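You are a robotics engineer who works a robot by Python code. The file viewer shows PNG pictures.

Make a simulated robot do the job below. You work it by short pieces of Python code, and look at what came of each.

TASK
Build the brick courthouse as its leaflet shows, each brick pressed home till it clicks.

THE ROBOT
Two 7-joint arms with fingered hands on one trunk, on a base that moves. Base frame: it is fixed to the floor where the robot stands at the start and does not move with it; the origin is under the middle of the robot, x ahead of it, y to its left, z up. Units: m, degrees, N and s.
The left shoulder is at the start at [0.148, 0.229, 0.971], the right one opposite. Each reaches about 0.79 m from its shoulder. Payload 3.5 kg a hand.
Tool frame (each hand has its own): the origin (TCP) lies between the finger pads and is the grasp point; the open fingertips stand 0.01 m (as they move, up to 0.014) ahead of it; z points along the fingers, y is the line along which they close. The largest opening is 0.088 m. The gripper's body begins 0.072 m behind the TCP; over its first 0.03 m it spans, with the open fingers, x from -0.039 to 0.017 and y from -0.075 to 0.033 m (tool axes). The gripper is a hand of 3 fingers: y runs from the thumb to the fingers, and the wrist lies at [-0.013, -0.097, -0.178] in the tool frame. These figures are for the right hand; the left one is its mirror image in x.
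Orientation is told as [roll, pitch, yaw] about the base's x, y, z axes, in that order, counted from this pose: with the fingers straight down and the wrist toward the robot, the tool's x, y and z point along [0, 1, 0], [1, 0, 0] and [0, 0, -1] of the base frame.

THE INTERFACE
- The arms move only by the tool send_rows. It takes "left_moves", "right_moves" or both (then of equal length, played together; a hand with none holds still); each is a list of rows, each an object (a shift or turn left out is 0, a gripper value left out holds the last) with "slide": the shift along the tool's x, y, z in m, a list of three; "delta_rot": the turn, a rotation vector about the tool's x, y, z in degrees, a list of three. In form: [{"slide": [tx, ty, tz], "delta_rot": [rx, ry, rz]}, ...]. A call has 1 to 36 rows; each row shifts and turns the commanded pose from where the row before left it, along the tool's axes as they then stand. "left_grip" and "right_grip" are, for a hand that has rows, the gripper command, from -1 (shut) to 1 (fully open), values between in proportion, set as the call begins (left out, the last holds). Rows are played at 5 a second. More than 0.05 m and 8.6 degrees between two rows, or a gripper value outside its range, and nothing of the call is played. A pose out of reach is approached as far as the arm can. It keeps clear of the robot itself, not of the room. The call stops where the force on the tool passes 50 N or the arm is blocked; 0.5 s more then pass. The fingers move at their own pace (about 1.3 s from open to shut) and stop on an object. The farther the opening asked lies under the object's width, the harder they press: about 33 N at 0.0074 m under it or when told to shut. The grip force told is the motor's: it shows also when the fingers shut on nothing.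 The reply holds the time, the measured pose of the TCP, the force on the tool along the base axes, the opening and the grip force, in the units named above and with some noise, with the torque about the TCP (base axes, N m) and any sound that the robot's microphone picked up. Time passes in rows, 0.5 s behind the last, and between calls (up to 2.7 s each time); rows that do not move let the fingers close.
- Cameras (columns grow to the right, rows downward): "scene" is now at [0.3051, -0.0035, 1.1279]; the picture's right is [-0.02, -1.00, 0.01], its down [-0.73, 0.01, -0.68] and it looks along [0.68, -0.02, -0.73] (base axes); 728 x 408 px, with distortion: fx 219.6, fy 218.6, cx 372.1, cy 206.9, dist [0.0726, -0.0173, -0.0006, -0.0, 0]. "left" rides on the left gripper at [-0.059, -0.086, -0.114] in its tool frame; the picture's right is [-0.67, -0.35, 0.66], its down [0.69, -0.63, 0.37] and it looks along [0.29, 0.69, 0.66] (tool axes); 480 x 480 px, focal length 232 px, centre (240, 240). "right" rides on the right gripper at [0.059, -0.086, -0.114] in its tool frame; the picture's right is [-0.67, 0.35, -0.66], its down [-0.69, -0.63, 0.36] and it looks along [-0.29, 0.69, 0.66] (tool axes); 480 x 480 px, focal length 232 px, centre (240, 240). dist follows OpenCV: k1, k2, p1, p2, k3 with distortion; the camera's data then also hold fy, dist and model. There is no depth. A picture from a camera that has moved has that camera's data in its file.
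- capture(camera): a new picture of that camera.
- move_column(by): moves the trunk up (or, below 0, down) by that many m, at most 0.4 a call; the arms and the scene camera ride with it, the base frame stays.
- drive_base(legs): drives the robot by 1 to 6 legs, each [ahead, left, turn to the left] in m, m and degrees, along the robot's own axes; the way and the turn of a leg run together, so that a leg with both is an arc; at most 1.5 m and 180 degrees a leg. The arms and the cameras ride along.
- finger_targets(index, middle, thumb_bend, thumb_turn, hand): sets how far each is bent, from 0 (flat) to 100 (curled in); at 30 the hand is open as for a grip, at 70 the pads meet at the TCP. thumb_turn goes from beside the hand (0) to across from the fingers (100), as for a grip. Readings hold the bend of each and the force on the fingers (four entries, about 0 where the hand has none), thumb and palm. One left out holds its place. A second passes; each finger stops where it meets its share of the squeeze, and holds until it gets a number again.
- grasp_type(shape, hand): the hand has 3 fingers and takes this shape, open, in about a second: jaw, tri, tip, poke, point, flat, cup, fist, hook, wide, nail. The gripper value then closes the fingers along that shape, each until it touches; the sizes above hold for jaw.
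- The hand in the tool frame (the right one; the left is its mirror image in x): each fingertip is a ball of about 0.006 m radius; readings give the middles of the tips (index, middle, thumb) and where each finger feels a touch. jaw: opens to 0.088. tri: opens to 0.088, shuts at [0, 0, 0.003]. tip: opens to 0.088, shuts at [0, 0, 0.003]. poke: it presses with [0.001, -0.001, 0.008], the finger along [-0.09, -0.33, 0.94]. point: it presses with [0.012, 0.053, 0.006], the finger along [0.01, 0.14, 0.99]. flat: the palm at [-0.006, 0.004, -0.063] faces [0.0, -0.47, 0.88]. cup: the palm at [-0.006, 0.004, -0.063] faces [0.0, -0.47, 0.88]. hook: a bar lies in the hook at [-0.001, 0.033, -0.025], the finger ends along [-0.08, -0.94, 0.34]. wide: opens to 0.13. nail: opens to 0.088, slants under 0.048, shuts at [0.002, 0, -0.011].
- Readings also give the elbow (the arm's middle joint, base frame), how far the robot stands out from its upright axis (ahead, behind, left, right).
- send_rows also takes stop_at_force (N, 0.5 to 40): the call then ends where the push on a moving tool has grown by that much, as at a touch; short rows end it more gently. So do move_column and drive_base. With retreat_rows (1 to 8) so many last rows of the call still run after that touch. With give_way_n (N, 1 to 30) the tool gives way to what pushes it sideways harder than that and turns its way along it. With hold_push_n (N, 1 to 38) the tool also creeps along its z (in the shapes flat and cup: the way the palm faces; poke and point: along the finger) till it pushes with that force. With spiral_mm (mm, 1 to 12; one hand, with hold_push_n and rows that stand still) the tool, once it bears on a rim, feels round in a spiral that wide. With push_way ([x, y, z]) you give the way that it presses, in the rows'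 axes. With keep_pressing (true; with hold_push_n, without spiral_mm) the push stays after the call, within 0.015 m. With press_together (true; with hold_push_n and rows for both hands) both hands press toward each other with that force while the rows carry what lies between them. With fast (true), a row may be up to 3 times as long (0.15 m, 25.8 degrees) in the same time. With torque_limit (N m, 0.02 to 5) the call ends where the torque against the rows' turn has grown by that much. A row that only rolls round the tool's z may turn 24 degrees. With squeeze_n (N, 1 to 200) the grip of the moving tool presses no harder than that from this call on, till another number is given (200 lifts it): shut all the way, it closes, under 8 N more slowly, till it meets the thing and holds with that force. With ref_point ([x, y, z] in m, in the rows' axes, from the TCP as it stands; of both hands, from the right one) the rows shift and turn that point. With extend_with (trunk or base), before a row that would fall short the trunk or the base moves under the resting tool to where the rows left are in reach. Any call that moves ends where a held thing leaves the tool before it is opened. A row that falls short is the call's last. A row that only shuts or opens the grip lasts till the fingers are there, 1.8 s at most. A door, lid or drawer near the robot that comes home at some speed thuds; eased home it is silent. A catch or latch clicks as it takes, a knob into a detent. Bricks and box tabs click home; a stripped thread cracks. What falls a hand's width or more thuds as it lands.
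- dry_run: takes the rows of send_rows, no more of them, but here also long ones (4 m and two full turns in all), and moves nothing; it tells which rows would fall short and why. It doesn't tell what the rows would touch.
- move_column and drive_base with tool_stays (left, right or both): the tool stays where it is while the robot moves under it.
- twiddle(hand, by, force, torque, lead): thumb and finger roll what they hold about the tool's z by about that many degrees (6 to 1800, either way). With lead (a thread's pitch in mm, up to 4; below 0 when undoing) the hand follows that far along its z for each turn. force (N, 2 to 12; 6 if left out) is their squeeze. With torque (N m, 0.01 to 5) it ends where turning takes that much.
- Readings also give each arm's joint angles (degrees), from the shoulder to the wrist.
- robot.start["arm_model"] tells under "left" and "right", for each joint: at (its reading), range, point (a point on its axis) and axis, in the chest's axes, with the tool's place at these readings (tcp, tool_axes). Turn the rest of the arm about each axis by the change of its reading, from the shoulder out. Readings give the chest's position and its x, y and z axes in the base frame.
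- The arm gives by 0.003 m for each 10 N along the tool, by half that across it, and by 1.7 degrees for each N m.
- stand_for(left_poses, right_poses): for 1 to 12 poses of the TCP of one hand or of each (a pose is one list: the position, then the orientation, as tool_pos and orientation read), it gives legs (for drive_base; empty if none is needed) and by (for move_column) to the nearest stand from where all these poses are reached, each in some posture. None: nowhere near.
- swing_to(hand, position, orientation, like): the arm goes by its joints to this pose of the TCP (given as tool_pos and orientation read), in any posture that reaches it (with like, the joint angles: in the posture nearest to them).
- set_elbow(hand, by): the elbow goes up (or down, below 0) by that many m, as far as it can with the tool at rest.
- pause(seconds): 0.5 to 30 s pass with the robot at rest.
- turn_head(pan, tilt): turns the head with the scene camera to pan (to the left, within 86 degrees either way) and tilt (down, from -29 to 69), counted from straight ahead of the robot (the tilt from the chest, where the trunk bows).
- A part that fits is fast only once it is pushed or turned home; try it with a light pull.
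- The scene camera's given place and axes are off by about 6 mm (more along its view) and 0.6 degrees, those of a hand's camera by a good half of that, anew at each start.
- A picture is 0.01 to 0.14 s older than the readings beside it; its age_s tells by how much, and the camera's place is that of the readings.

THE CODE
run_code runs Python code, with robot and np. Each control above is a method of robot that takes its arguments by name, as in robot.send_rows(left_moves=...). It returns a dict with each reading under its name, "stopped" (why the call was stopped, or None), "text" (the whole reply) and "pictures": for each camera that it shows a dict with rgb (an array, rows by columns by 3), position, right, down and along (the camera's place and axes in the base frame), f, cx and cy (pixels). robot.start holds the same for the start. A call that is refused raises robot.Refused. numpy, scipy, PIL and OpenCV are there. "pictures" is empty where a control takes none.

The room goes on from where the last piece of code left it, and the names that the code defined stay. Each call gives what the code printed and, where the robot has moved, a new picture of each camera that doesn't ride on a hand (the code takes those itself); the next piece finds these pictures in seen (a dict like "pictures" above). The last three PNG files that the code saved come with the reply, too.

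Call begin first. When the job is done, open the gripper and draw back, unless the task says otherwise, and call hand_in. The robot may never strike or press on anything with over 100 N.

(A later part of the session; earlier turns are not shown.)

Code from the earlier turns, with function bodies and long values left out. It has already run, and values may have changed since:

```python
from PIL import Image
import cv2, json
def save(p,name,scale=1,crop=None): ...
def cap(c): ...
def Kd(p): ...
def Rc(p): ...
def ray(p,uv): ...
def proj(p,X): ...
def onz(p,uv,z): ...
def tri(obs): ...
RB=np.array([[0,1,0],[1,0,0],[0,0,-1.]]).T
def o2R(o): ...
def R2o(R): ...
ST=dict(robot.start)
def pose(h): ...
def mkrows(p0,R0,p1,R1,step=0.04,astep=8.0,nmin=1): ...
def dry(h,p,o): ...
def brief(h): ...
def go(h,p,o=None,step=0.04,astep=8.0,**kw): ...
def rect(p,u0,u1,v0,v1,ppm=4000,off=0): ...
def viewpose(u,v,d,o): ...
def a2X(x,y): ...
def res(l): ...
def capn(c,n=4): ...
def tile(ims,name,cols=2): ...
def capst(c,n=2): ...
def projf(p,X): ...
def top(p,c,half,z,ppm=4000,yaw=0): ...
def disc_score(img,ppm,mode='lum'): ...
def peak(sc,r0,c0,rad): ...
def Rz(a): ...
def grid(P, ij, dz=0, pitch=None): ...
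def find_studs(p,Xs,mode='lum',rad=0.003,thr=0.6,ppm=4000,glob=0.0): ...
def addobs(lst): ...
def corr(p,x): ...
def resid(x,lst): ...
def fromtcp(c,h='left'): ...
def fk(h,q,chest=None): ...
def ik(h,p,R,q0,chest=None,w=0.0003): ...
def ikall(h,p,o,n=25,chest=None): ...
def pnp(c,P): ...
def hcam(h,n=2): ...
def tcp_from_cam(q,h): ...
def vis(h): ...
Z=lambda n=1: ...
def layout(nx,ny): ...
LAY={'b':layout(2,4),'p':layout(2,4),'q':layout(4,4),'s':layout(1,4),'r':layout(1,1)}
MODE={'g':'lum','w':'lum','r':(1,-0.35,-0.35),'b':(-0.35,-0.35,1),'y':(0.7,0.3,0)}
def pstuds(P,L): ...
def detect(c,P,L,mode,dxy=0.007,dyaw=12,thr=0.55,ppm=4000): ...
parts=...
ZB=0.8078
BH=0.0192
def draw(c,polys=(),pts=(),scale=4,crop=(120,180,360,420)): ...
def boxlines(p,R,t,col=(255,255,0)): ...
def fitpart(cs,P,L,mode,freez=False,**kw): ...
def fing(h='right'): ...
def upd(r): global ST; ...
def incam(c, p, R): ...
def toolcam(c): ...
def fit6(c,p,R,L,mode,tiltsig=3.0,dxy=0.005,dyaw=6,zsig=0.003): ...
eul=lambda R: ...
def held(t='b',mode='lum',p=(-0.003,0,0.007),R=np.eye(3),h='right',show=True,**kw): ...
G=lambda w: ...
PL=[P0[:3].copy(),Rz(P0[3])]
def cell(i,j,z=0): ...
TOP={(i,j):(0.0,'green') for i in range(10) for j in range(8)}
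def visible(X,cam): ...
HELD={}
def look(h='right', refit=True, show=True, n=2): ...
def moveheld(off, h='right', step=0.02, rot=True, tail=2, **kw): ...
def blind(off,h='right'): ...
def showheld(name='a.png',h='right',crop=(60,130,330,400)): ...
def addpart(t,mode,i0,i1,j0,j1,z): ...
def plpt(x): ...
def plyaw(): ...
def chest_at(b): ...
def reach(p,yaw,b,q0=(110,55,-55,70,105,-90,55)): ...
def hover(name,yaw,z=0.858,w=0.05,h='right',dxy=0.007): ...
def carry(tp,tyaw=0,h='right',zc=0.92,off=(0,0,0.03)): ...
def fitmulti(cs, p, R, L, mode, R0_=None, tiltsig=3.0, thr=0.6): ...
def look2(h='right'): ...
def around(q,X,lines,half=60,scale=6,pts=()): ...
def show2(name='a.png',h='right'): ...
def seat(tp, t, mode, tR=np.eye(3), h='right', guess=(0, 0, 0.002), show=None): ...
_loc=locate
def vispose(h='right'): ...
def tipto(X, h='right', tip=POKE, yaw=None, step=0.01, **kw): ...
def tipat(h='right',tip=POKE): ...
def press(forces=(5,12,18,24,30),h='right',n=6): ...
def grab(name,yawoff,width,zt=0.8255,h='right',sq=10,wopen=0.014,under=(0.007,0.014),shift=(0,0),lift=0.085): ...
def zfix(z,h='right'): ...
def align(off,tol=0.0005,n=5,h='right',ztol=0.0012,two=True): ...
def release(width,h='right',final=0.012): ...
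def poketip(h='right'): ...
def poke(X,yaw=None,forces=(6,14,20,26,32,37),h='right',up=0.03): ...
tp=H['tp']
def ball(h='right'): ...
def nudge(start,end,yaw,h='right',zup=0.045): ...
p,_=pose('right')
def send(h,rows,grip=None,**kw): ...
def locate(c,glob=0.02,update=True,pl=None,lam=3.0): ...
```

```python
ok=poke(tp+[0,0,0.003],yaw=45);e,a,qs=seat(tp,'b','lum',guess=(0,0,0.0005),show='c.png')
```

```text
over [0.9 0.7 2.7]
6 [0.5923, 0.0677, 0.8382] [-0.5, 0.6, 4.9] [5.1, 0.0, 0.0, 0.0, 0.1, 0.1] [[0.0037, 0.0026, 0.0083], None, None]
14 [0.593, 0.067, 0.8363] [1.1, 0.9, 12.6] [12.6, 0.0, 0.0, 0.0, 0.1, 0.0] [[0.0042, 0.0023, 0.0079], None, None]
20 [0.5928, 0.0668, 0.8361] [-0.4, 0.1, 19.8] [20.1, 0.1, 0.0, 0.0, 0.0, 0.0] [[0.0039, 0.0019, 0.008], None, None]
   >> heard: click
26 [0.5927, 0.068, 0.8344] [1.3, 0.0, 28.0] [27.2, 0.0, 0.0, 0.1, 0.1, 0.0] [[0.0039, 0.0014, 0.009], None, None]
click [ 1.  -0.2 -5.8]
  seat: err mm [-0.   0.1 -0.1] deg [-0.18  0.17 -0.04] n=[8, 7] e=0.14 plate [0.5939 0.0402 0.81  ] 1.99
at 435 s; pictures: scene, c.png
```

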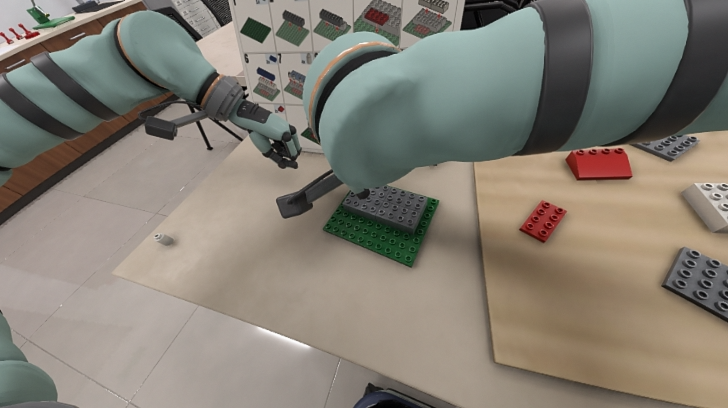

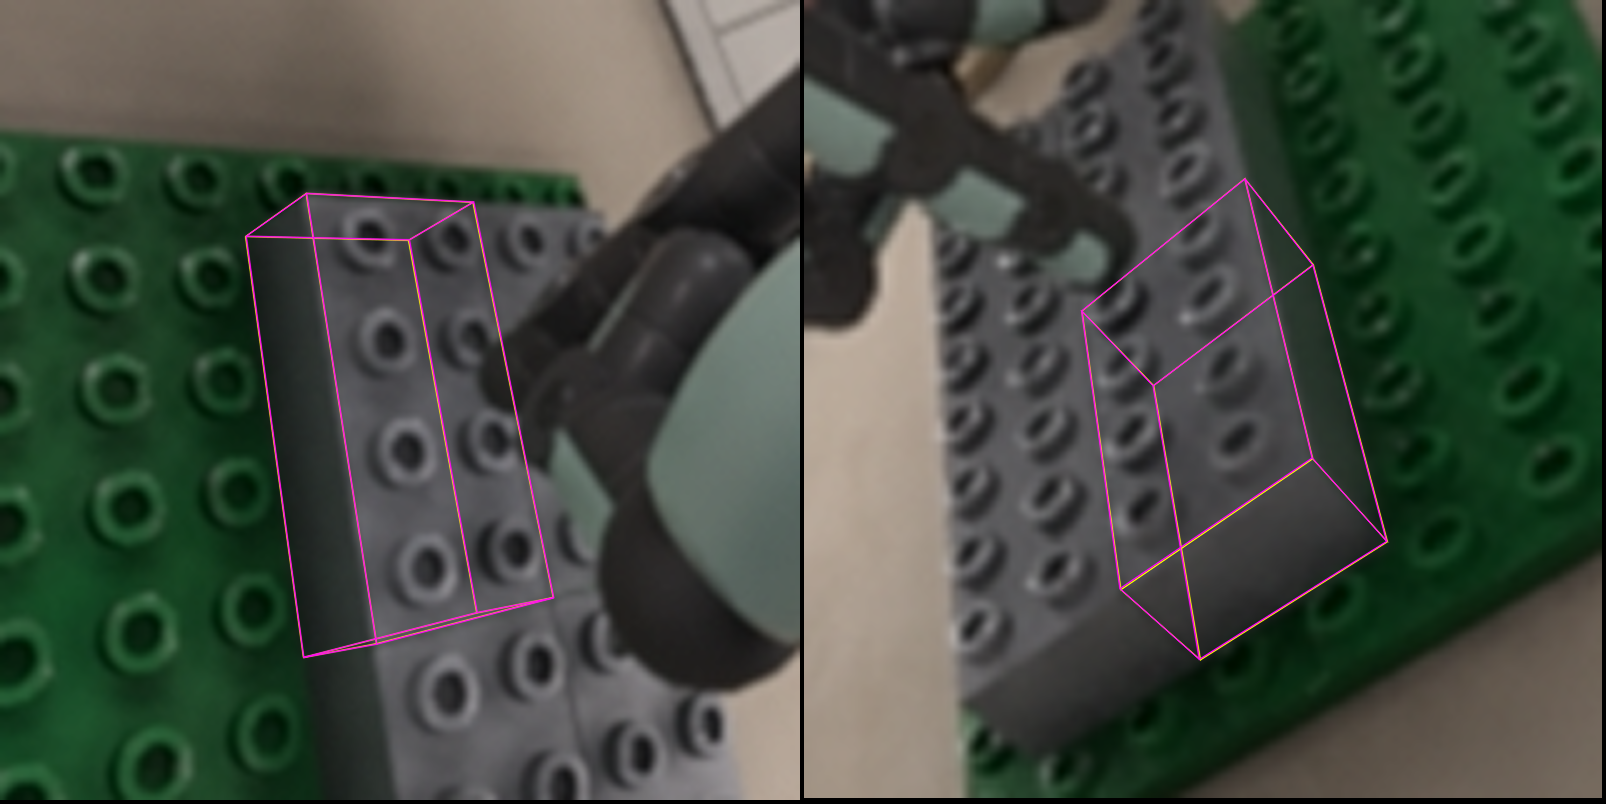

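```python
addpart('b','lum',1,4,3,4,BH)
send('right',[{'slide':[0,0,-0.02]}]*2)
upd(robot.grasp_type(shape='jaw',hand='right'))
def grabflat(name,yawoff,width,h='right',sq=6,wopen=0.012,under=(0.004,0.009),shift=(0,0),push=3):
    t,m,P=parts[name];P=np.array(P);ctr=lambda P:P[:2]+Rz(P[3])[:2,:2]@np.array(shift)
    send(h,Z(1),grip=G(width+wopen))
    for z in(0.835,0.8215):
        go(h,[*ctr(P),z],[0,0,P[3]+yawoff],step=0.005);send(h,Z(3))
        c=hcam(h);r=fitpart([c],P,LAY[t],MODE[m],dxy=0.004,dyaw=4);print('fit',r,c['tp'])
        if r[0] is not None and r[2]<0.3:P=r[0];parts[name]=(t,m,list(P))
    d=ctr(P)-c['tp'][:2]
    if np.linalg.norm(d)>0.001: go(h,c['tp']+np.r_[0.8*d,0]);send(h,Z(2))
    send(h,Z(6),hold_push_n=push);print(brief(h),fing(h))
    r,c=held(t,MODE[m],(c['R']@RB.T).T@(P[:3]-pose(h)[0]),Rz(-yawoff),h)
    p0,R0_=r[:2]
    send(h,Z(2),grip=G(width+0.002),squeeze_n=sq,hold_push_n=push)
    for u in under: send(h,Z(2),grip=G(max(width-u,0)),squeeze_n=sq,hold_push_n=push)
    print(brief(h),fing(h))
    send(h,[{'slide':[0,0,-0.002]}]*4+Z(2))
    r,c=held(t,MODE[m],p0,R0_,h)
    if r is None: r=(p0,R0_)
    HELD[h]=dict(t=t,mode=MODE[m],p=r[0],R=r[1],p0=p0,R0=R0_,name=name)
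    return c
c=hover('RP',-15.7,w=0.076,z=0.85)
c=grabflat('RP',-90,0.0636,shift=(0.0035,0));H=HELD['right']
Image.fromarray(draw(c,boxlines(H['p'],H['R'],'p'),crop=(80,140,360,420))).save('d.png')
```

```text
RP (array([ 0.6784, -0.179 ,  0.8177, 74.1249]), [8], 0.25727356403021395) right p=[ 0.6777 -0.1787  0.8512] o=[0.0, -0.2, -15.5] F=[0.8, 0.6, -0.9] M=[0.01, 0.01, -0.02] open=0.0751 gf=0.1 j=[150.3, 56.6, -107.3, 124.8, 115.1, -99.9, 153.8] stop=None
fit (array([ 0.6787, -0.1772,  0.8177, 74.425 ]), [7], 0.2113561727991018) [ 0.6796 -0.1745  0.8333]
fit (array([ 0.6778, -0.1763,  0.8177, 74.5818]), [6], 0.14288310791433073) [ 0.6799 -0.1734  0.8206]
right p=[ 0.6801 -0.1745  0.8176] o=[-0.1, -0.2, -15.9] F=[0.7, 0.6, 0.4] M=[0.01, -0.01, 0.01] open=0.075 gf=0.0 j=[145.4, 53.8, -108.0, 124.9, 110.2, -99.3, 158.0] stop=None ff=[0.0, 0.5, 0.0, 0.0, 0.0, 0.1] tips=[[0.0045, 0.0436, 0.0045], [-0.0087, 0.0453, 0.0027], [0.0, -0.0445, 0.0021]] touch=[None, [-0.0097, 0.0458, 0.0089], None]
held (array([-0.0002, -0.0043,  0.0006]), array([ 0.01,  0.04, 90.65]), 6, 0.18) open 0.075 gf 0.0 ff=[0.0, 0.5, 0.0, 0.0, 0.0, 0.1] tips=[[0.0045, 0.0436, 0.0045], [-0.0087, 0.0453, 0.0027], [0.0, -0.0445, 0.0021]] touch=[None, [-0.0097, 0.0458, 0.0089], None]
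right p=[ 0.6778 -0.1729  0.8197] o=[0.0, -0.2, -15.9] F=[0.1, -0.7, 5.0] M=[0.0, 0.0, 0.05] open=0.05 gf=1.6 j=[145.7, 53.9, -107.8, 124.8, 110.6, -99.3, 157.7] stop=None ff=[2.8, 1.7, 0.0, 0.1, 3.8, 0.1] tips=[[0.0045, 0.0305, 0.0033], [-0.0094, 0.0319, 0.0027], [0.0009, -0.0313, 0.0031]] touch=[[0.0053, 0.0299, 0.0054], [-0.0105, 0.0319, 0.0067], [-0.0008, -0.03, 0.004]]
held (array([-0.0008, -0.003 , -0.0035]), array([-0.98,  0.64, 86.92]), 5, 0.19) open 0.0486 gf 0.4 ff=[0.3, 0.2, 0.0, 0.0, 0.4, 0.1] tips=[[0.0043, 0.0303, 0.003], [-0.009, 0.0313, 0.0029], [0.0009, -0.0313, 0.0031]] touch=[[0.0044, 0.0284, 0.0045], None, [-0.0006, -0.0302, 0.0053]]
at 452 s; pictures: scene, d.png
```

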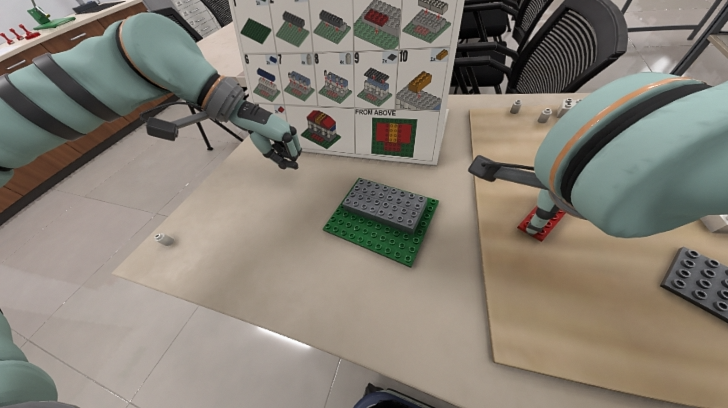

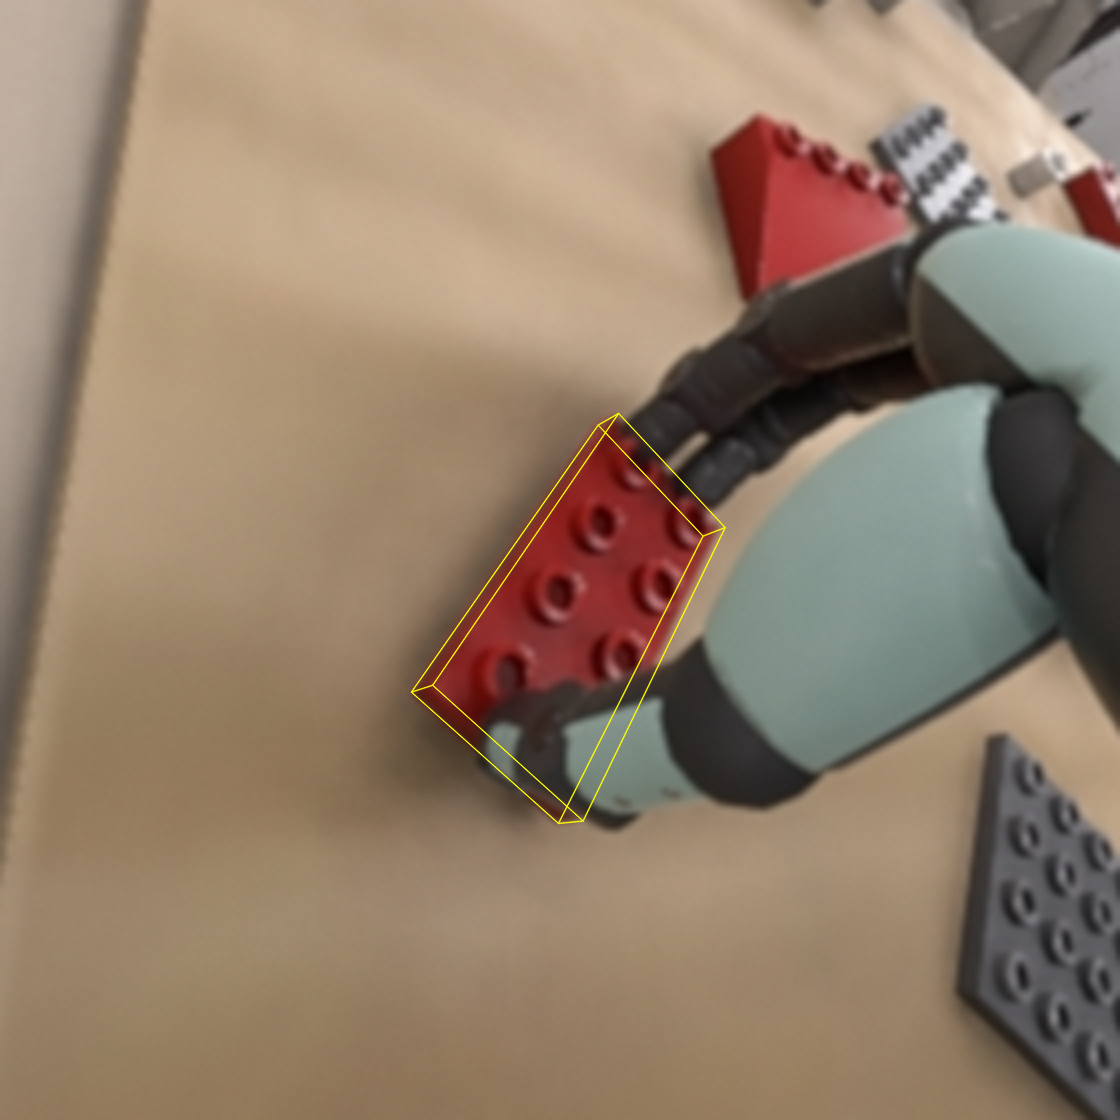

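```python
print(brief('right'))
send('right',[{'slide':[0,0,0.001]}]*4+Z(2));send('right',Z(3),grip=G(0.076));print(brief('right'))
send('right',[{'slide':[0,0,-0.003]}]*2+Z(2))
def refit(name,h='right',**kw):
    t,m,P=parts[name];c=hcam(h);r=fitpart([c],P,LAY[t],MODE[m],**kw);print('fit',r,c['tp'])
    if r[0] is not None and r[2]<0.35:parts[name]=(t,m,list(r[0]))
    return np.array(parts[name][2]),c
P,c=refit('RP');ctr=P[:2]+Rz(P[3])[:2,:2]@[0.003,0]
go('right',[*ctr,0.8205],[0,0,P[3]-90],step=0.003);send('right',Z(3));P,c=refit('RP')
send('right',Z(10),hold_push_n=9);print(brief('right'),fing());held('p',MODE['r'],(0,-0.003,0.001),Rz(90))
for w in(0.067,0.0635,0.060):
    send('right',Z(3),grip=G(w),squeeze_n=5);print(w,brief('right'));r,c=held('p',MODE['r'],(0,-0.003,0.001),Rz(90))
```

```text
right p=[ 0.6793 -0.1722  0.8258] o=[0.0, -0.1, -16.0] F=[-0.7, 0.2, 0.2] M=[-0.01, 0.02, 0.04] open=0.0486 gf=0.4 j=[146.6, 54.3, -107.6, 124.7, 111.8, -99.6, 157.1] stop=None
right p=[ 0.6794 -0.173   0.8211] o=[0.0, -0.1, -16.0] F=[-0.5, 0.1, -0.2] M=[0.01, 0.0, 0.01] open=0.0756 gf=0.1 j=[146.1, 54.1, -107.8, 124.9, 111.1, -99.3, 157.6] stop=None
fit (array([ 0.6797, -0.1763,  0.8177, 71.5442]), [5], 0.08710730324234885) [ 0.679  -0.1721  0.8267]
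fit (array([ 0.6807, -0.1771,  0.8177, 71.1141]), [5], 0.13720694878455075) [ 0.6795 -0.1749  0.8215]
right p=[ 0.6791 -0.1746  0.821 ] o=[0.1, 0.4, -18.1] F=[-0.9, -1.6, 8.4] M=[0.11, 0.39, 0.04] open=0.0755 gf=0.1 j=[146.3, 53.8, -108.4, 124.0, 112.1, -99.3, 158.6] stop=None ff=[0.0, 0.0, 0.0, 0.0, 9.3, 0.1] tips=[[0.0053, 0.044, 0.0035], [-0.0095, 0.0435, 0.0034], [0.0, -0.0456, 0.0021]] touch=[None, None, [0.0, -0.0453, 0.0055]]
held (array([ 0.0014, -0.0015, -0.0017]), array([ 0.19, -1.04, 89.13]), 5, 0.13) open 0.0755 gf 0.1 ff=[0.0, 0.0, 0.0, 0.0, 9.3, 0.1] tips=[[0.0053, 0.044, 0.0035], [-0.0095, 0.0435, 0.0034], [0.0, -0.0456, 0.0021]] touch=[None, None, [0.0, -0.0453, 0.0055]]
0.067 right p=[ 0.6789 -0.1743  0.8206] o=[0.0, 0.3, -18.2] F=[-1.4, 0.8, 8.2] M=[0.1, 0.33, -0.01] open=0.0673 gf=0.0 j=[146.3, 53.7, -108.5, 124.1, 112.1, -99.3, 158.9] stop=None
held (array([ 0.0045, -0.0022, -0.0026]), array([-1.23,  0.13, 89.42]), 5, 0.06) open 0.0673 gf 0.0 ff=[0.0, 0.1, 0.0, 0.0, 7.9, 0.0] tips=[[0.0051, 0.0402, 0.0035], [-0.0088, 0.0392, 0.0036], [-0.0007, -0.0427, 0.0024]] touch=[None, None, [-0.0008, -0.0425, 0.0057]]
0.0635 right p=[ 0.6788 -0.1743  0.821 ] o=[0.0, 0.3, -18.2] F=[-1.2, 0.0, 8.3] M=[0.13, 0.36, 0.0] open=0.0654 gf=0.0 j=[146.3, 53.7, -108.4, 124.0, 112.1, -99.3, 158.8] stop=None
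held (array([ 0.0059, -0.002 , -0.0026]), array([-0.89, -0.22, 89.47]), 5, 0.09) open 0.0654 gf 0.0 ff=[0.0, 0.0, 0.0, 0.1, 8.6, 0.0] tips=[[0.0041, 0.0376, 0.0032], [-0.0093, 0.0382, 0.0029], [-0.0006, -0.0404, 0.0022]] touch=[None, None, [0.0001, -0.0416, 0.0059]]
0.06 right p=[ 0.6799 -0.1744  0.8215] o=[0.1, 0.4, -18.1] F=[-3.3, 0.6, 7.4] M=[0.09, 0.33, 0.01] open=0.0612 gf=0.1 j=[146.3, 53.7, -108.4, 124.1, 112.1, -99.3, 158.9] stop=None
held (array([ 0.0084, -0.0026, -0.004 ]), array([-1.83, -0.04, 89.8 ]), 5, 0.14) open 0.0612 gf 0.1 ff=[0.0, 0.1, 0.0, 0.0, 8.7, 0.1] tips=[[0.0053, 0.0354, 0.0031], [-0.0096, 0.0358, 0.0022], [-0.0007, -0.0394, 0.0025]] touch=[None, None, [0.0001, -0.0401, 0.0065]]
at 465 s; pictures: scene
```

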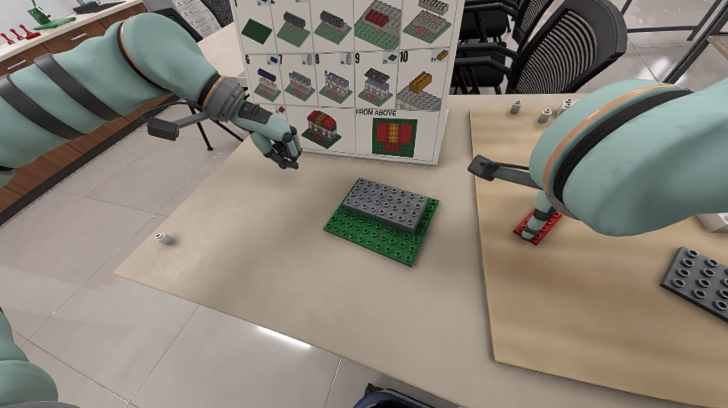

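```python
send('right',[{'slide':[0,0,-0.003]}]*3+[{'slide':[0,0,-0.012]}]*2);send('right',Z(3),grip=G(0.08))
p,_=pose('right');go('right',p+[-0.02,0,0]);send('right',Z(2))
P,c=refit('RP',dxy=0.02,dyaw=8)
Image.fromarray(draw(c,boxlines(P[:3],Rz(P[3]),'p'),crop=(80,140,360,420))).save('d.png')
```

```text
fit (array([ 0.6808, -0.1773,  0.8177, 67.4789]), [7], 0.12090703929497333) [ 0.6606 -0.1739  0.8499]
at 468 s; pictures: scene, d.png
```

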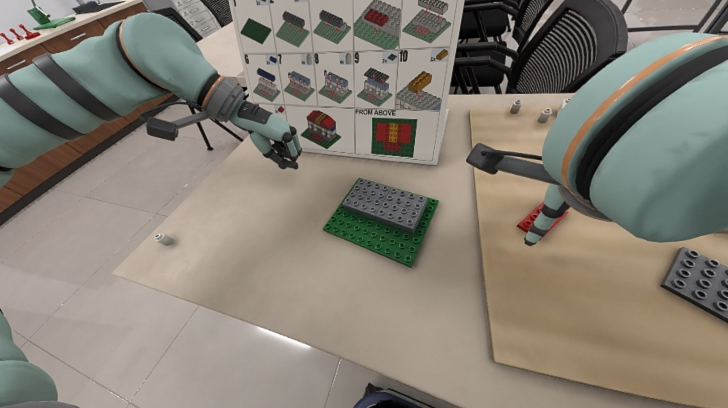

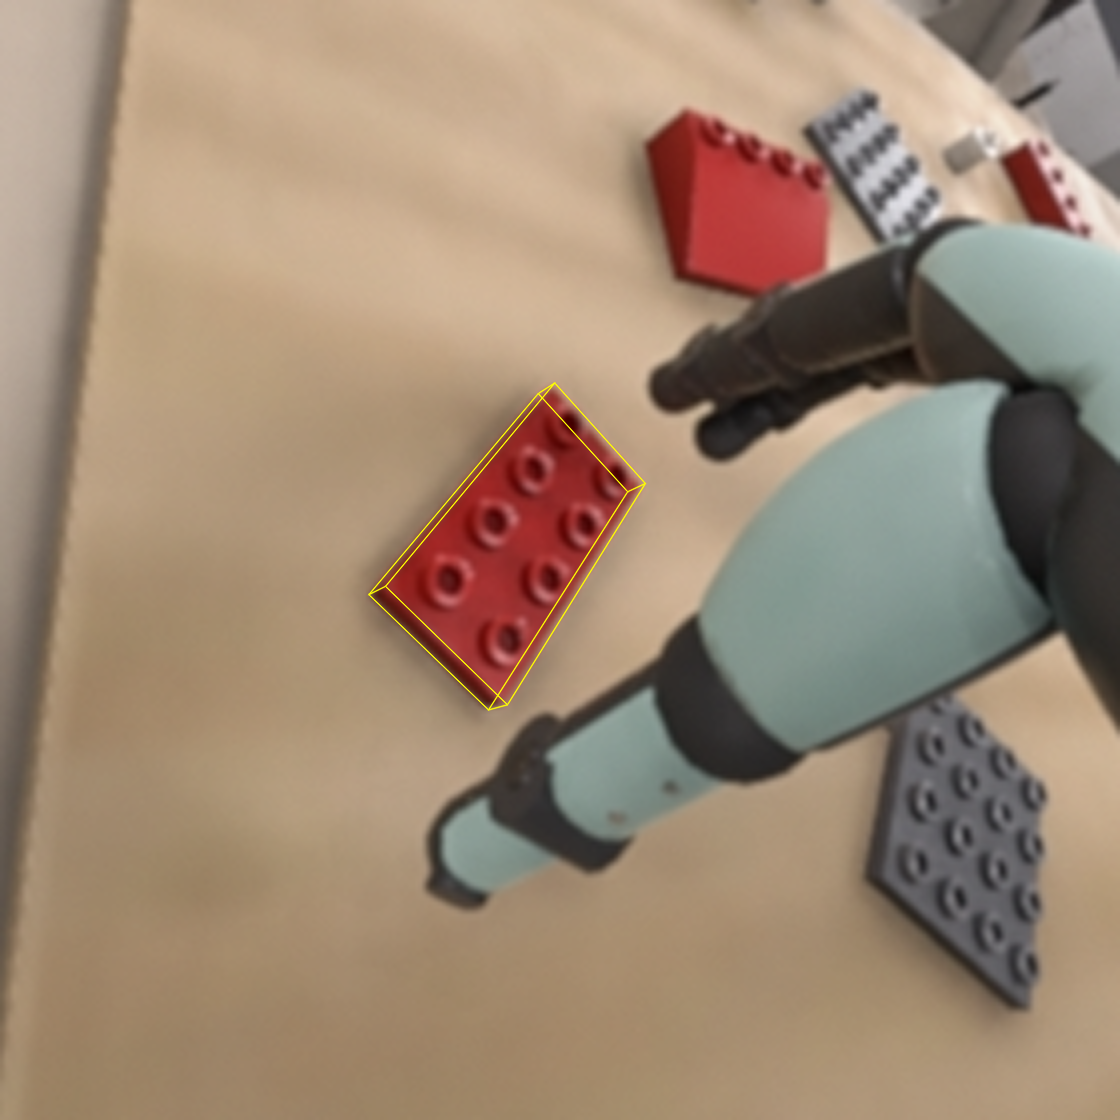

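```python
ctr=P[:2]+Rz(P[3])[:2,:2]@[0.003,0]
go('right',[*ctr,0.835],[0,0,P[3]-90],step=0.006);send('right',Z(3));P,c=refit('RP',dxy=0.004,dyaw=4);ctr=P[:2]+Rz(P[3])[:2,:2]@[0.003,0]
go('right',[*ctr,0.8205],[0,0,P[3]-90],step=0.003,grip=G(0.074));send('right',Z(3));P,c=refit('RP',dxy=0.004,dyaw=4)
send('right',Z(10),hold_push_n=8);print(brief('right'),fing());held('p',MODE['r'],(0,-0.003,0.001),Rz(90))
for w in(0.067,0.0635,0.060):
    send('right',Z(3),grip=G(w),squeeze_n=5);print(w,brief('right'));r,c=held('p',MODE['r'],(0,-0.003,0.001),Rz(90))
```

```text
fit (array([ 0.6814, -0.1776,  0.8177, 67.8766]), [7], 0.19484272044064282) [ 0.6827 -0.1762  0.8358]
fit (array([ 0.6801, -0.1768,  0.8177, 67.6685]), [6], 0.14573828400686334) [ 0.6813 -0.1733  0.8201]
right p=[ 0.6817 -0.1731  0.8181] o=[0.1, -0.3, -21.9] F=[-0.6, 0.1, 12.9] M=[-0.16, -0.32, -0.02] open=0.0735 gf=0.7 j=[147.6, 51.5, -110.6, 122.7, 113.8, -99.4, 162.4] stop=None ff=[0.0, 0.0, 0.1, 0.0, 0.0, 0.1] tips=[[0.0053, 0.0408, 0.0044], [-0.0099, 0.0425, 0.0034], [0.0001, -0.0419, 0.0032]] touch=None
held (array([ 0.0012, -0.0033,  0.0005]), array([ 0.18, -0.18, 89.65]), 7, 0.15) open 0.0735 gf 0.7 ff=[0.0, 0.0, 0.1, 0.0, 0.0, 0.1] tips=[[0.0053, 0.0408, 0.0044], [-0.0099, 0.0425, 0.0034], [0.0001, -0.0419, 0.0032]] touch=None
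0.067 right p=[ 0.6817 -0.173   0.8186] o=[0.1, 0.0, -22.1] F=[-0.9, -1.0, 14.9] M=[-0.04, -0.26, 0.0] open=0.0633 gf=1.8 j=[147.5, 51.7, -110.5, 122.6, 113.9, -99.3, 162.2] stop=None
held (array([ 0.0012, -0.0029,  0.0001]), array([-0.08, -0.38, 90.91]), 7, 0.19) open 0.0633 gf 1.8 ff=[0.0, 0.0, 0.0, 0.0, 0.0, 0.0] tips=[[0.0038, 0.038, 0.0038], [-0.0091, 0.038, 0.003], [0.0002, -0.0357, 0.0028]] touch=None
0.0635 right p=[ 0.6809 -0.1742  0.8176] o=[0.1, 0.0, -22.1] F=[-0.4, -0.6, 15.1] M=[0.06, -0.09, -0.02] open=0.0588 gf=0.7 j=[147.5, 51.7, -110.5, 122.6, 113.9, -99.3, 162.2] stop=None
held (array([ 0.0013, -0.0025, -0.0001]), array([-0.05, -0.12, 90.46]), 7, 0.21) open 0.0588 gf 0.7 ff=[0.0, 0.0, 0.1, 0.1, 0.0, 0.0] tips=[[0.0052, 0.0358, 0.0045], [-0.0086, 0.0369, 0.0029], [-0.0004, -0.0345, 0.003]] touch=None
0.06 right p=[ 0.6811 -0.1743  0.8176] o=[0.1, 0.1, -22.1] F=[1.5, 1.1, 1.6] M=[-0.04, 0.14, -0.03] open=0.056 gf=0.7 j=[147.5, 51.7, -110.4, 122.6, 113.9, -99.2, 162.1] stop=None
held (array([ 0.0016, -0.0019, -0.    ]), array([-0.48, -1.04, 90.36]), 6, 0.24) open 0.056 gf 0.7 ff=[0.2, 0.1, 0.1, 0.1, 0.3, 0.1] tips=[[0.0053, 0.0348, 0.0022], [-0.009, 0.0367, 0.0031], [0.0004, -0.034, 0.0025]] touch=[None, None, [-0.0001, -0.031, 0.0039]]
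at 479 s; pictures: scene
```

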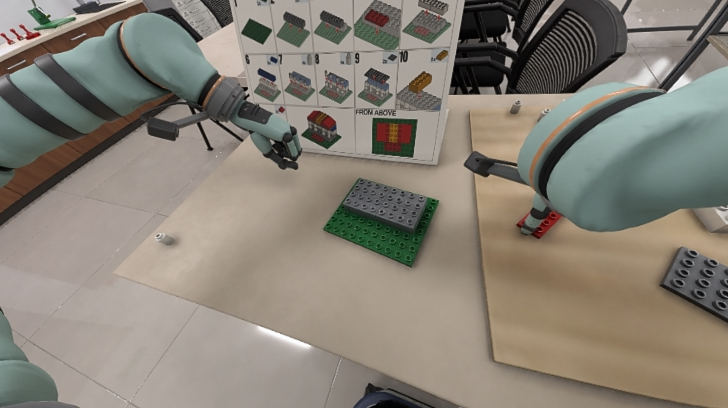

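```python
send('right',[{'slide':[0,0,-0.0015]}]*6+Z(2));print(brief('right'));r,c=held('p',MODE['r'],r[0],r[1])
upd(robot.pause(seconds=3));r,c=held('p',MODE['r'],r[0],r[1])
send('right',[{'slide':[0.02,0,0]},{'slide':[-0.02,0,0]},{'slide':[0,-0.02,0]},{'slide':[0,0.02,0]}]*2+Z(2));r,c=held('p',MODE['r'],r[0],r[1]);print(brief('right'))
Image.fromarray(draw(c,boxlines(r[0],r[1],'p'),crop=(80,140,360,420))).save('d.png')
```

```text
>> stopped in row 7 (right hand): the held thing left the tool; the commanded pose is now the measured one
right p=[ 0.682  -0.1751  0.8237] o=[0.1, 0.1, -21.9] F=[-0.1, 0.4, 0.6] M=[-0.01, -0.02, 0.0] open=0.0606 gf=0.1 j=[148.4, 52.2, -110.3, 122.6, 114.9, -99.5, 161.4] stop=stopped in row 7 (right hand): the held thing left the tool; the commanded pose is now the measured one
held (array([-0.0017, -0.0008, -0.005 ]), array([-0.4 , -0.84, 90.85]), 7, 0.2) open 0.0606 gf 0.1 ff=[0.0, 0.0, 0.1, 0.1, 0.0, 0.0] tips=[[0.0049, 0.0361, 0.004], [-0.0083, 0.0365, 0.0049], [-0.0002, -0.0368, 0.0031]] touch=None
held (array([-0.0019, -0.0007, -0.0044]), array([-0.21, -0.88, 90.65]), 7, 0.08) open 0.0606 gf 0.1 ff=[0.0, 0.0, 0.1, 0.0, 0.0, 0.1] tips=[[0.0049, 0.0361, 0.004], [-0.0083, 0.0365, 0.0049], [-0.0002, -0.0368, 0.0031]] touch=None
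held (array([-0.0028, -0.0069, -0.0051]), array([-0.22, -0.78, 84.24]), 4, 0.17) open 0.0607 gf 0.1 ff=[0.0, 0.0, 0.0, 0.0, 0.1, 0.1] tips=[[0.0049, 0.0361, 0.004], [-0.0083, 0.0365, 0.0049], [-0.0002, -0.0368, 0.0031]] touch=None
right p=[ 0.6803 -0.1752  0.8223] o=[0.1, 0.1, -21.9] F=[0.3, 0.2, 0.4] M=[0.0, -0.02, 0.01] open=0.0607 gf=0.1 j=[149.0, 52.0, -110.9, 122.8, 115.0, -98.8, 161.4] stop=None
at 486 s; pictures: scene, d.png
```

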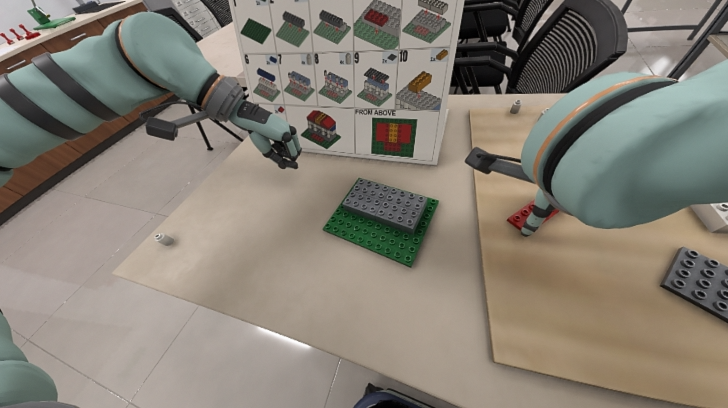

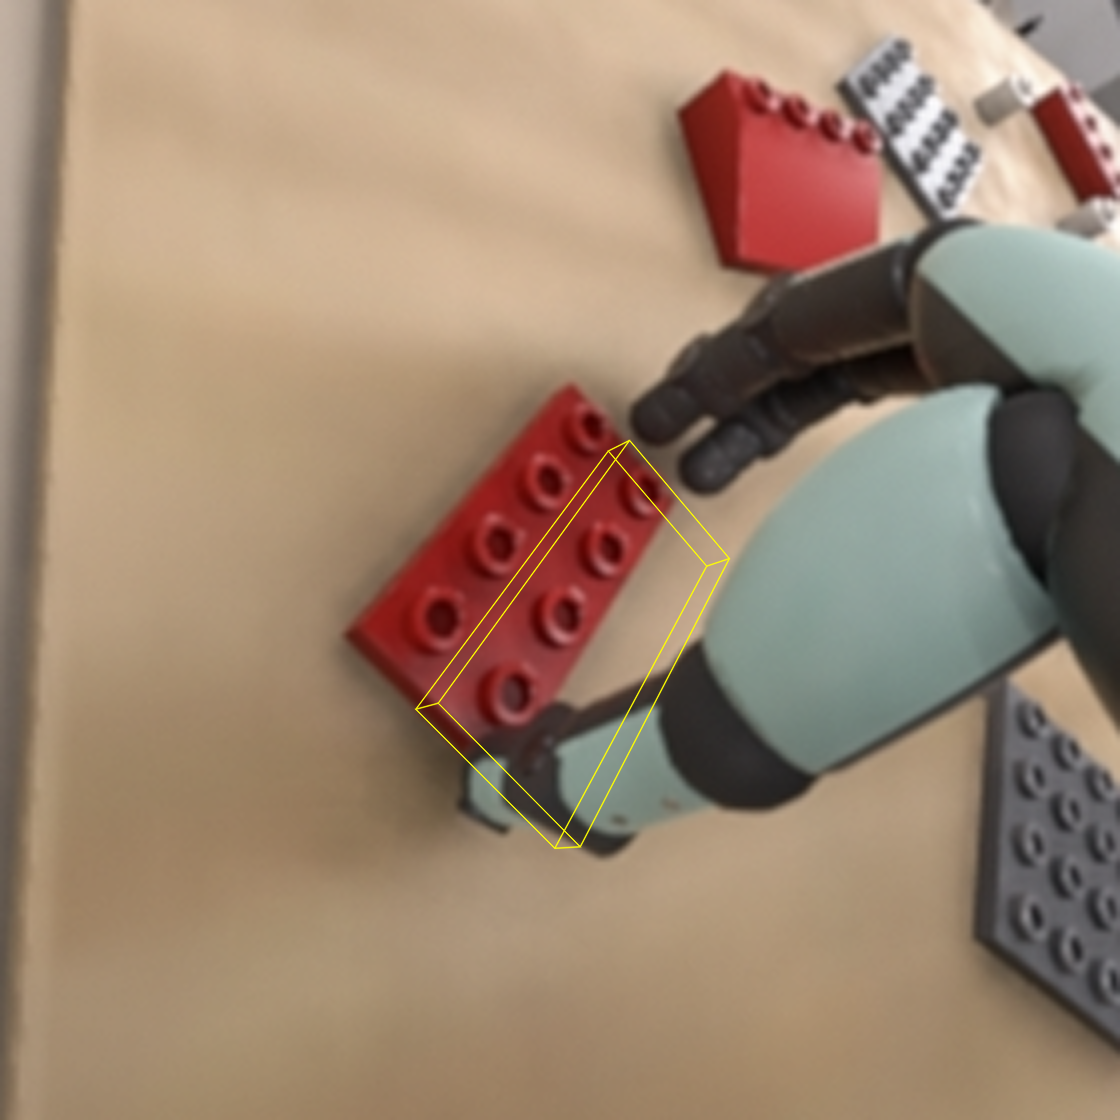

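```python
send('right',[{'slide':[0,0,-0.004]}]*2+[{'slide':[0,0,-0.02]}]*3)
go('right',[0.58,0.03,0.90],[0,0,10]);go('left',[0.60,0.225,0.83],[0,-25,-75]) if False else None
ims=[]
upd(robot.grasp_type(shape='nail',hand='right'))
for w in(0.066,0.058,0.044,0.03,0.012):
    send('right',Z(3),grip=G(w));cl=hcam('left',3);p,R=pose('right');tips=np.array(ST['right_fingertips'])@R.T+p;print(w,ST['right_opening'],ST['right_fingertips'])
    ims.append(around(cl,p+[0,0,0.01],[],50,6,pts=[(tips,(0,255,255))]))
upd(robot.grasp_type(shape='jaw',hand='right'));send('right',Z(3),grip=G(0.06));cl=hcam('left',3);tips=np.array(ST['right_fingertips'])@R.T+p
ims.append(around(cl,p+[0,0,0.01],[],50,6,pts=[(tips,(0,255,255))]))
tile(ims,'b.png',3)
```

```text
0.066 0.0665 [[0.0001, 0.0384, 0.0003], [-0.0082, -0.0032, -0.0401], [-0.0011, -0.0401, -0.0005]]
0.058 0.0601 [[-0.0001, 0.0331, -0.0042], [-0.0073, -0.0037, -0.0402], [0.0005, -0.0333, -0.0042]]
0.044 0.0438 [[0.0, 0.0275, -0.01], [-0.0073, -0.0037, -0.0402], [0.0001, -0.0288, -0.0109]]
0.03 0.0291 [[0.0006, 0.0213, -0.0105], [-0.0067, -0.0032, -0.0394], [0.0012, -0.0217, -0.0121]]
0.012 0.0118 [[0.0021, 0.0109, -0.0098], [-0.0072, -0.0031, -0.0397], [0.0022, -0.0127, -0.0116]]
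at 500 s; pictures: scene, b.png
```

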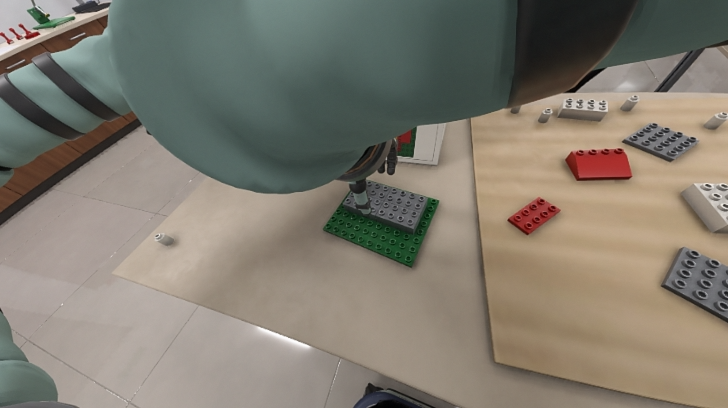

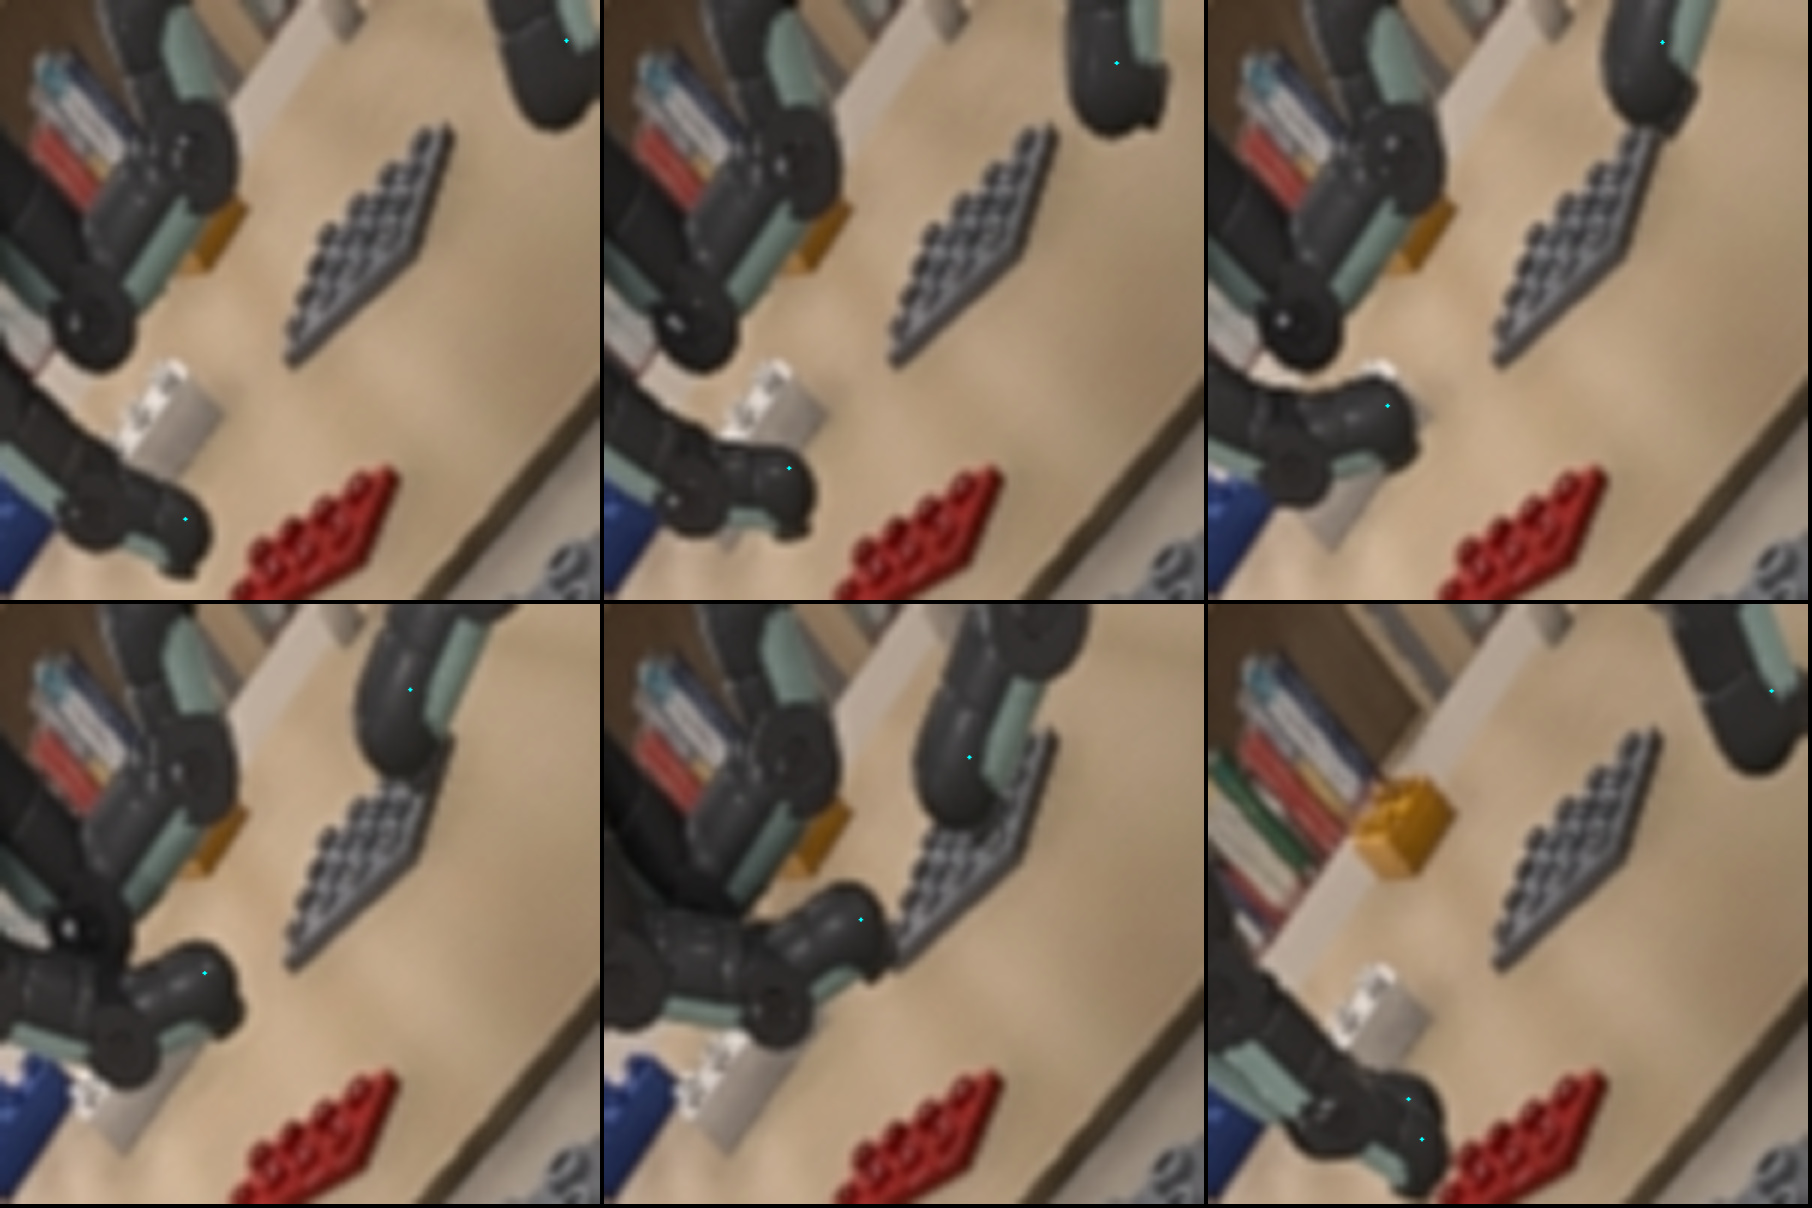

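```python
go('right',[0.60,-0.10,0.91],[0,0,10]);go('right',[0.585,-0.235,0.90],[0,0,30]);go('right',[0.585,-0.235,0.83],[0,0,30],step=0.02)
for sh,w in(('jaw',0.066),('nail',0.070),('nail',0.062),('nail',0.044),('nail',0.03)):
    if ST['right_shape']!=sh:upd(robot.grasp_type(shape=sh,hand='right'))
    send('right',Z(3),grip=G(w));t=np.array(ST['right_fingertips']);zt=max(t[0,2],t[2,2])
    p,_=pose('right');go('right',[p[0],p[1],ZB+zt+0.010],step=0.004);send('right',Z(10),hold_push_n=4)
    p,R=pose('right');t=np.array(ST['right_fingertips']);print(sh,w,ST['right_opening'],p,ST['right_mean force'],'tip heights mm',((t@R.T+p)[:,2]-ZB).round(4)*1000,fing())
    go('right',[p[0],p[1],0.825],step=0.004)
```

```text
>> stops so far: 1 | stopped in row 1 (right hand): the arm was blocked (arm near the robot's body); the commanded pose is now the measured one
STOP stopped in row 1 (right hand): the arm was blocked (arm near the robot's body); the commanded pose is now the measured one
   >> stops so far: 2 | stopped in row 2 (right hand): the arm was blocked (arm near the robot's body); the commanded pose is now the measured one
STOP stopped in row 2 (right hand): the arm was blocked (arm near the robot's body); the commanded pose is now the measured one
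   >> stops so far: 2
   >> stops so far: 2
   >> stops so far: 2
jaw 0.066 0.0654 [ 0.6006 -0.0969  0.8142] [-0.14, 0.72, 1.45] tip heights mm [2.8 3.6 3.8] ff=[0.0, 0.7, 0.1, 0.0, 0.0, 0.0] tips=[[0.0051, 0.0395, 0.0035], [-0.0087, 0.0388, 0.0027], [-0.0004, -0.0391, 0.0027]] touch=[None, [-0.0121, 0.0432, 0.0055], None]
   >> stops so far: 2
   >> stops so far: 2
   >> stops so far: 2
   >> stops so far: 2
   >> stops so far: 2
nail 0.07 0.0706 [ 0.6007 -0.0987  0.8079] [-0.19, -0.08, 0.71] tip heights mm [-2.2 39.2 -1.2] ff=[3.5, 0.0, 0.0, 0.1, 0.6, 0.0] tips=[[-0.0001, 0.0402, 0.0022], [-0.0077, -0.0031, -0.0391], [0.0002, -0.0421, 0.0014]] touch=[[0.0029, 0.0453, 0.0077], None, [0.0022, -0.046, 0.0081]]
   >> stops so far: 2
   >> stops so far: 2
   >> stops so far: 2
   >> stops so far: 2
nail 0.062 0.0616 [ 0.5999 -0.0976  0.8038] [-0.09, 0.03, 0.11] tip heights mm [-1.5 35.6 -0.5] ff=[1.9, 0.0, 0.1, 0.0, 1.5, 0.0] tips=[[-0.0002, 0.0374, -0.0025], [-0.0083, -0.0029, -0.0396], [-0.0003, -0.0366, -0.0035]] touch=[[0.0027, 0.0378, 0.0042], None, [-0.0036, -0.038, 0.0058]]
   >> stops so far: 2
   >> stops so far: 2
   >> stops so far: 2
   >> stops so far: 2
nail 0.044 0.0441 [ 0.6001 -0.0982  0.7959] [0.15, -0.14, 0.31] tip heights mm [-1.  27.5  0.4] ff=[3.3, 0.0, 0.0, 0.1, 0.0, 0.1] tips=[[0.0004, 0.0279, -0.0109], [-0.007, -0.0029, -0.0394], [0.0003, -0.0283, -0.0123]] touch=[[0.0027, 0.0256, -0.0041], None, None]
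   >> stops so far: 2
   >> stops so far: 2
   >> stops so far: 2
   >> stops so far: 2
nail 0.03 0.0304 [ 0.5994 -0.0967  0.7956] [0.14, 0.29, -0.12] tip heights mm [-1.3 26.5 -0. ] ff=[1.9, 0.0, 0.0, 0.0, 0.0, 0.0] tips=[[0.001, 0.0217, -0.0109], [-0.0061, -0.0034, -0.0387], [0.0006, -0.0219, -0.0122]] touch=[[0.0037, 0.0184, -0.0043], None, None]
   >> stops so far: 2
at 539 s; pictures: scene
```

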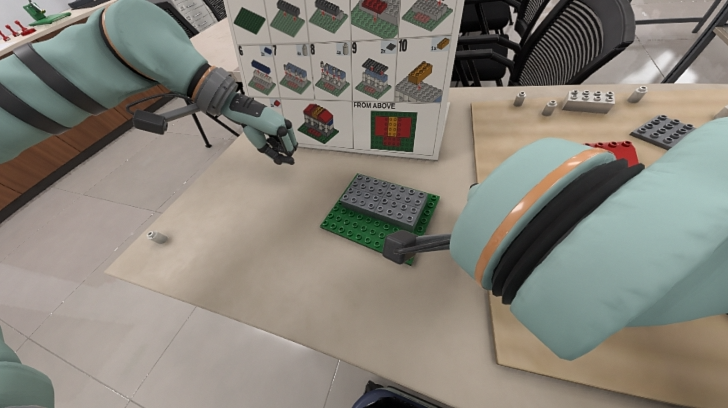

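```python
r=upd(robot.pause(seconds=1));print(r['text'])
S=cap('scene');print(S['position'],S['along']);print(fk('right',ST['right_joint angles'])[2])
go('left',[0.58,0.225,0.93],[0,0,-65]);print(dry('left',[0.56,0.2,0.98],[-45,0,-75]))
```

```text
>> stops so far: 2
time: 540.2
left_tool_pos: [0.6, 0.2258, 0.8502]
left_orientation: [-0.1, 0.1, -64.8]
left_ft_force: [0.6, 1.0, 0.9]
left_mean force: [0.33, 0.07, -0.23]
left_moment: [-0.03, 0.03, 0.01]
left_opening: 0.0808
left_grip_force: 0.0
left_shape: fist
left_bend: [100.0, 100.0, 86.0, 85.0]
left_finger forces: [0.0, 0.0, 0.0, 0.0, 0.0, 0.0]
left_fingertips: [[-0.0054, -0.004, -0.0477], [0.0085, -0.0064, -0.0495], [-0.0166, 0.0151, -0.0157]]
left_joint angles: [98.6, 101.8, -65.1, 103.5, -69.3, 82.2, 101.5]
left_elbow: [0.2852, 0.3618, 1.0173]
right_tool_pos: [0.5997, -0.0978, 0.8229]
right_orientation: [-0.1, 0.1, 9.8]
right_ft_force: [0.0, 0.4, -0.2]
right_mean force: [-0.04, -0.08, -0.12]
right_moment: [0.01, 0.01, -0.04]
right_opening: 0.0305
right_grip_force: 0.1
right_shape: nail
right_bend: [66.0, 93.0, 48.0, 100.0]
right_finger forces: [0.0, 0.0, 0.1, 0.0, 0.1, 0.0]
right_fingertips: [[0.001, 0.0217, -0.0109], [-0.0061, -0.0034, -0.0387], [0.0006, -0.0219, -0.0122]]
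right_joint angles: [133.4, 45.5, -83.3, 130.1, 111.2, -113.1, 154.0]
right_elbow: [0.6296, -0.3788, 1.0625]
trunk travel left (down, up): [-0.046, 0.409]
robot x, y, heading: [0.1466, -0.1908, 12.3]
stands out: [0.571, 0.262, 0.583, 0.349]
chest position: [0.2445, -0.1694, 0.9414]
chest axes: [[0.8828, 0.1939, -0.4279], [-0.2152, 0.9766, -0.0014], [0.4176, 0.0933, 0.9038]]
head pan, tilt: [20.1, 30.0]
stops so far: 2
[ 0.4333 -0.094   1.1059] [ 0.4449  0.4009 -0.8009]
[[ 0.3132 -0.33    0.9265]
 [ 0.3518 -0.3804  0.9497]
 [ 0.435  -0.3873  0.9839]
 [ 0.6317 -0.3746  1.0641]
 [ 0.6049 -0.2836  1.0505]
 [ 0.5015 -0.1258  1.0038]
 [ 0.5342 -0.1203  0.96  ]]
   >> stops so far: 2
every row is in reach
left fingertips at the last pose, as now bent (base frame): [[0.589, 0.211, 1.019], [0.598, 0.215, 1.011], [0.565, 0.185, 1.004]]
at 541 s; pictures: scene
```

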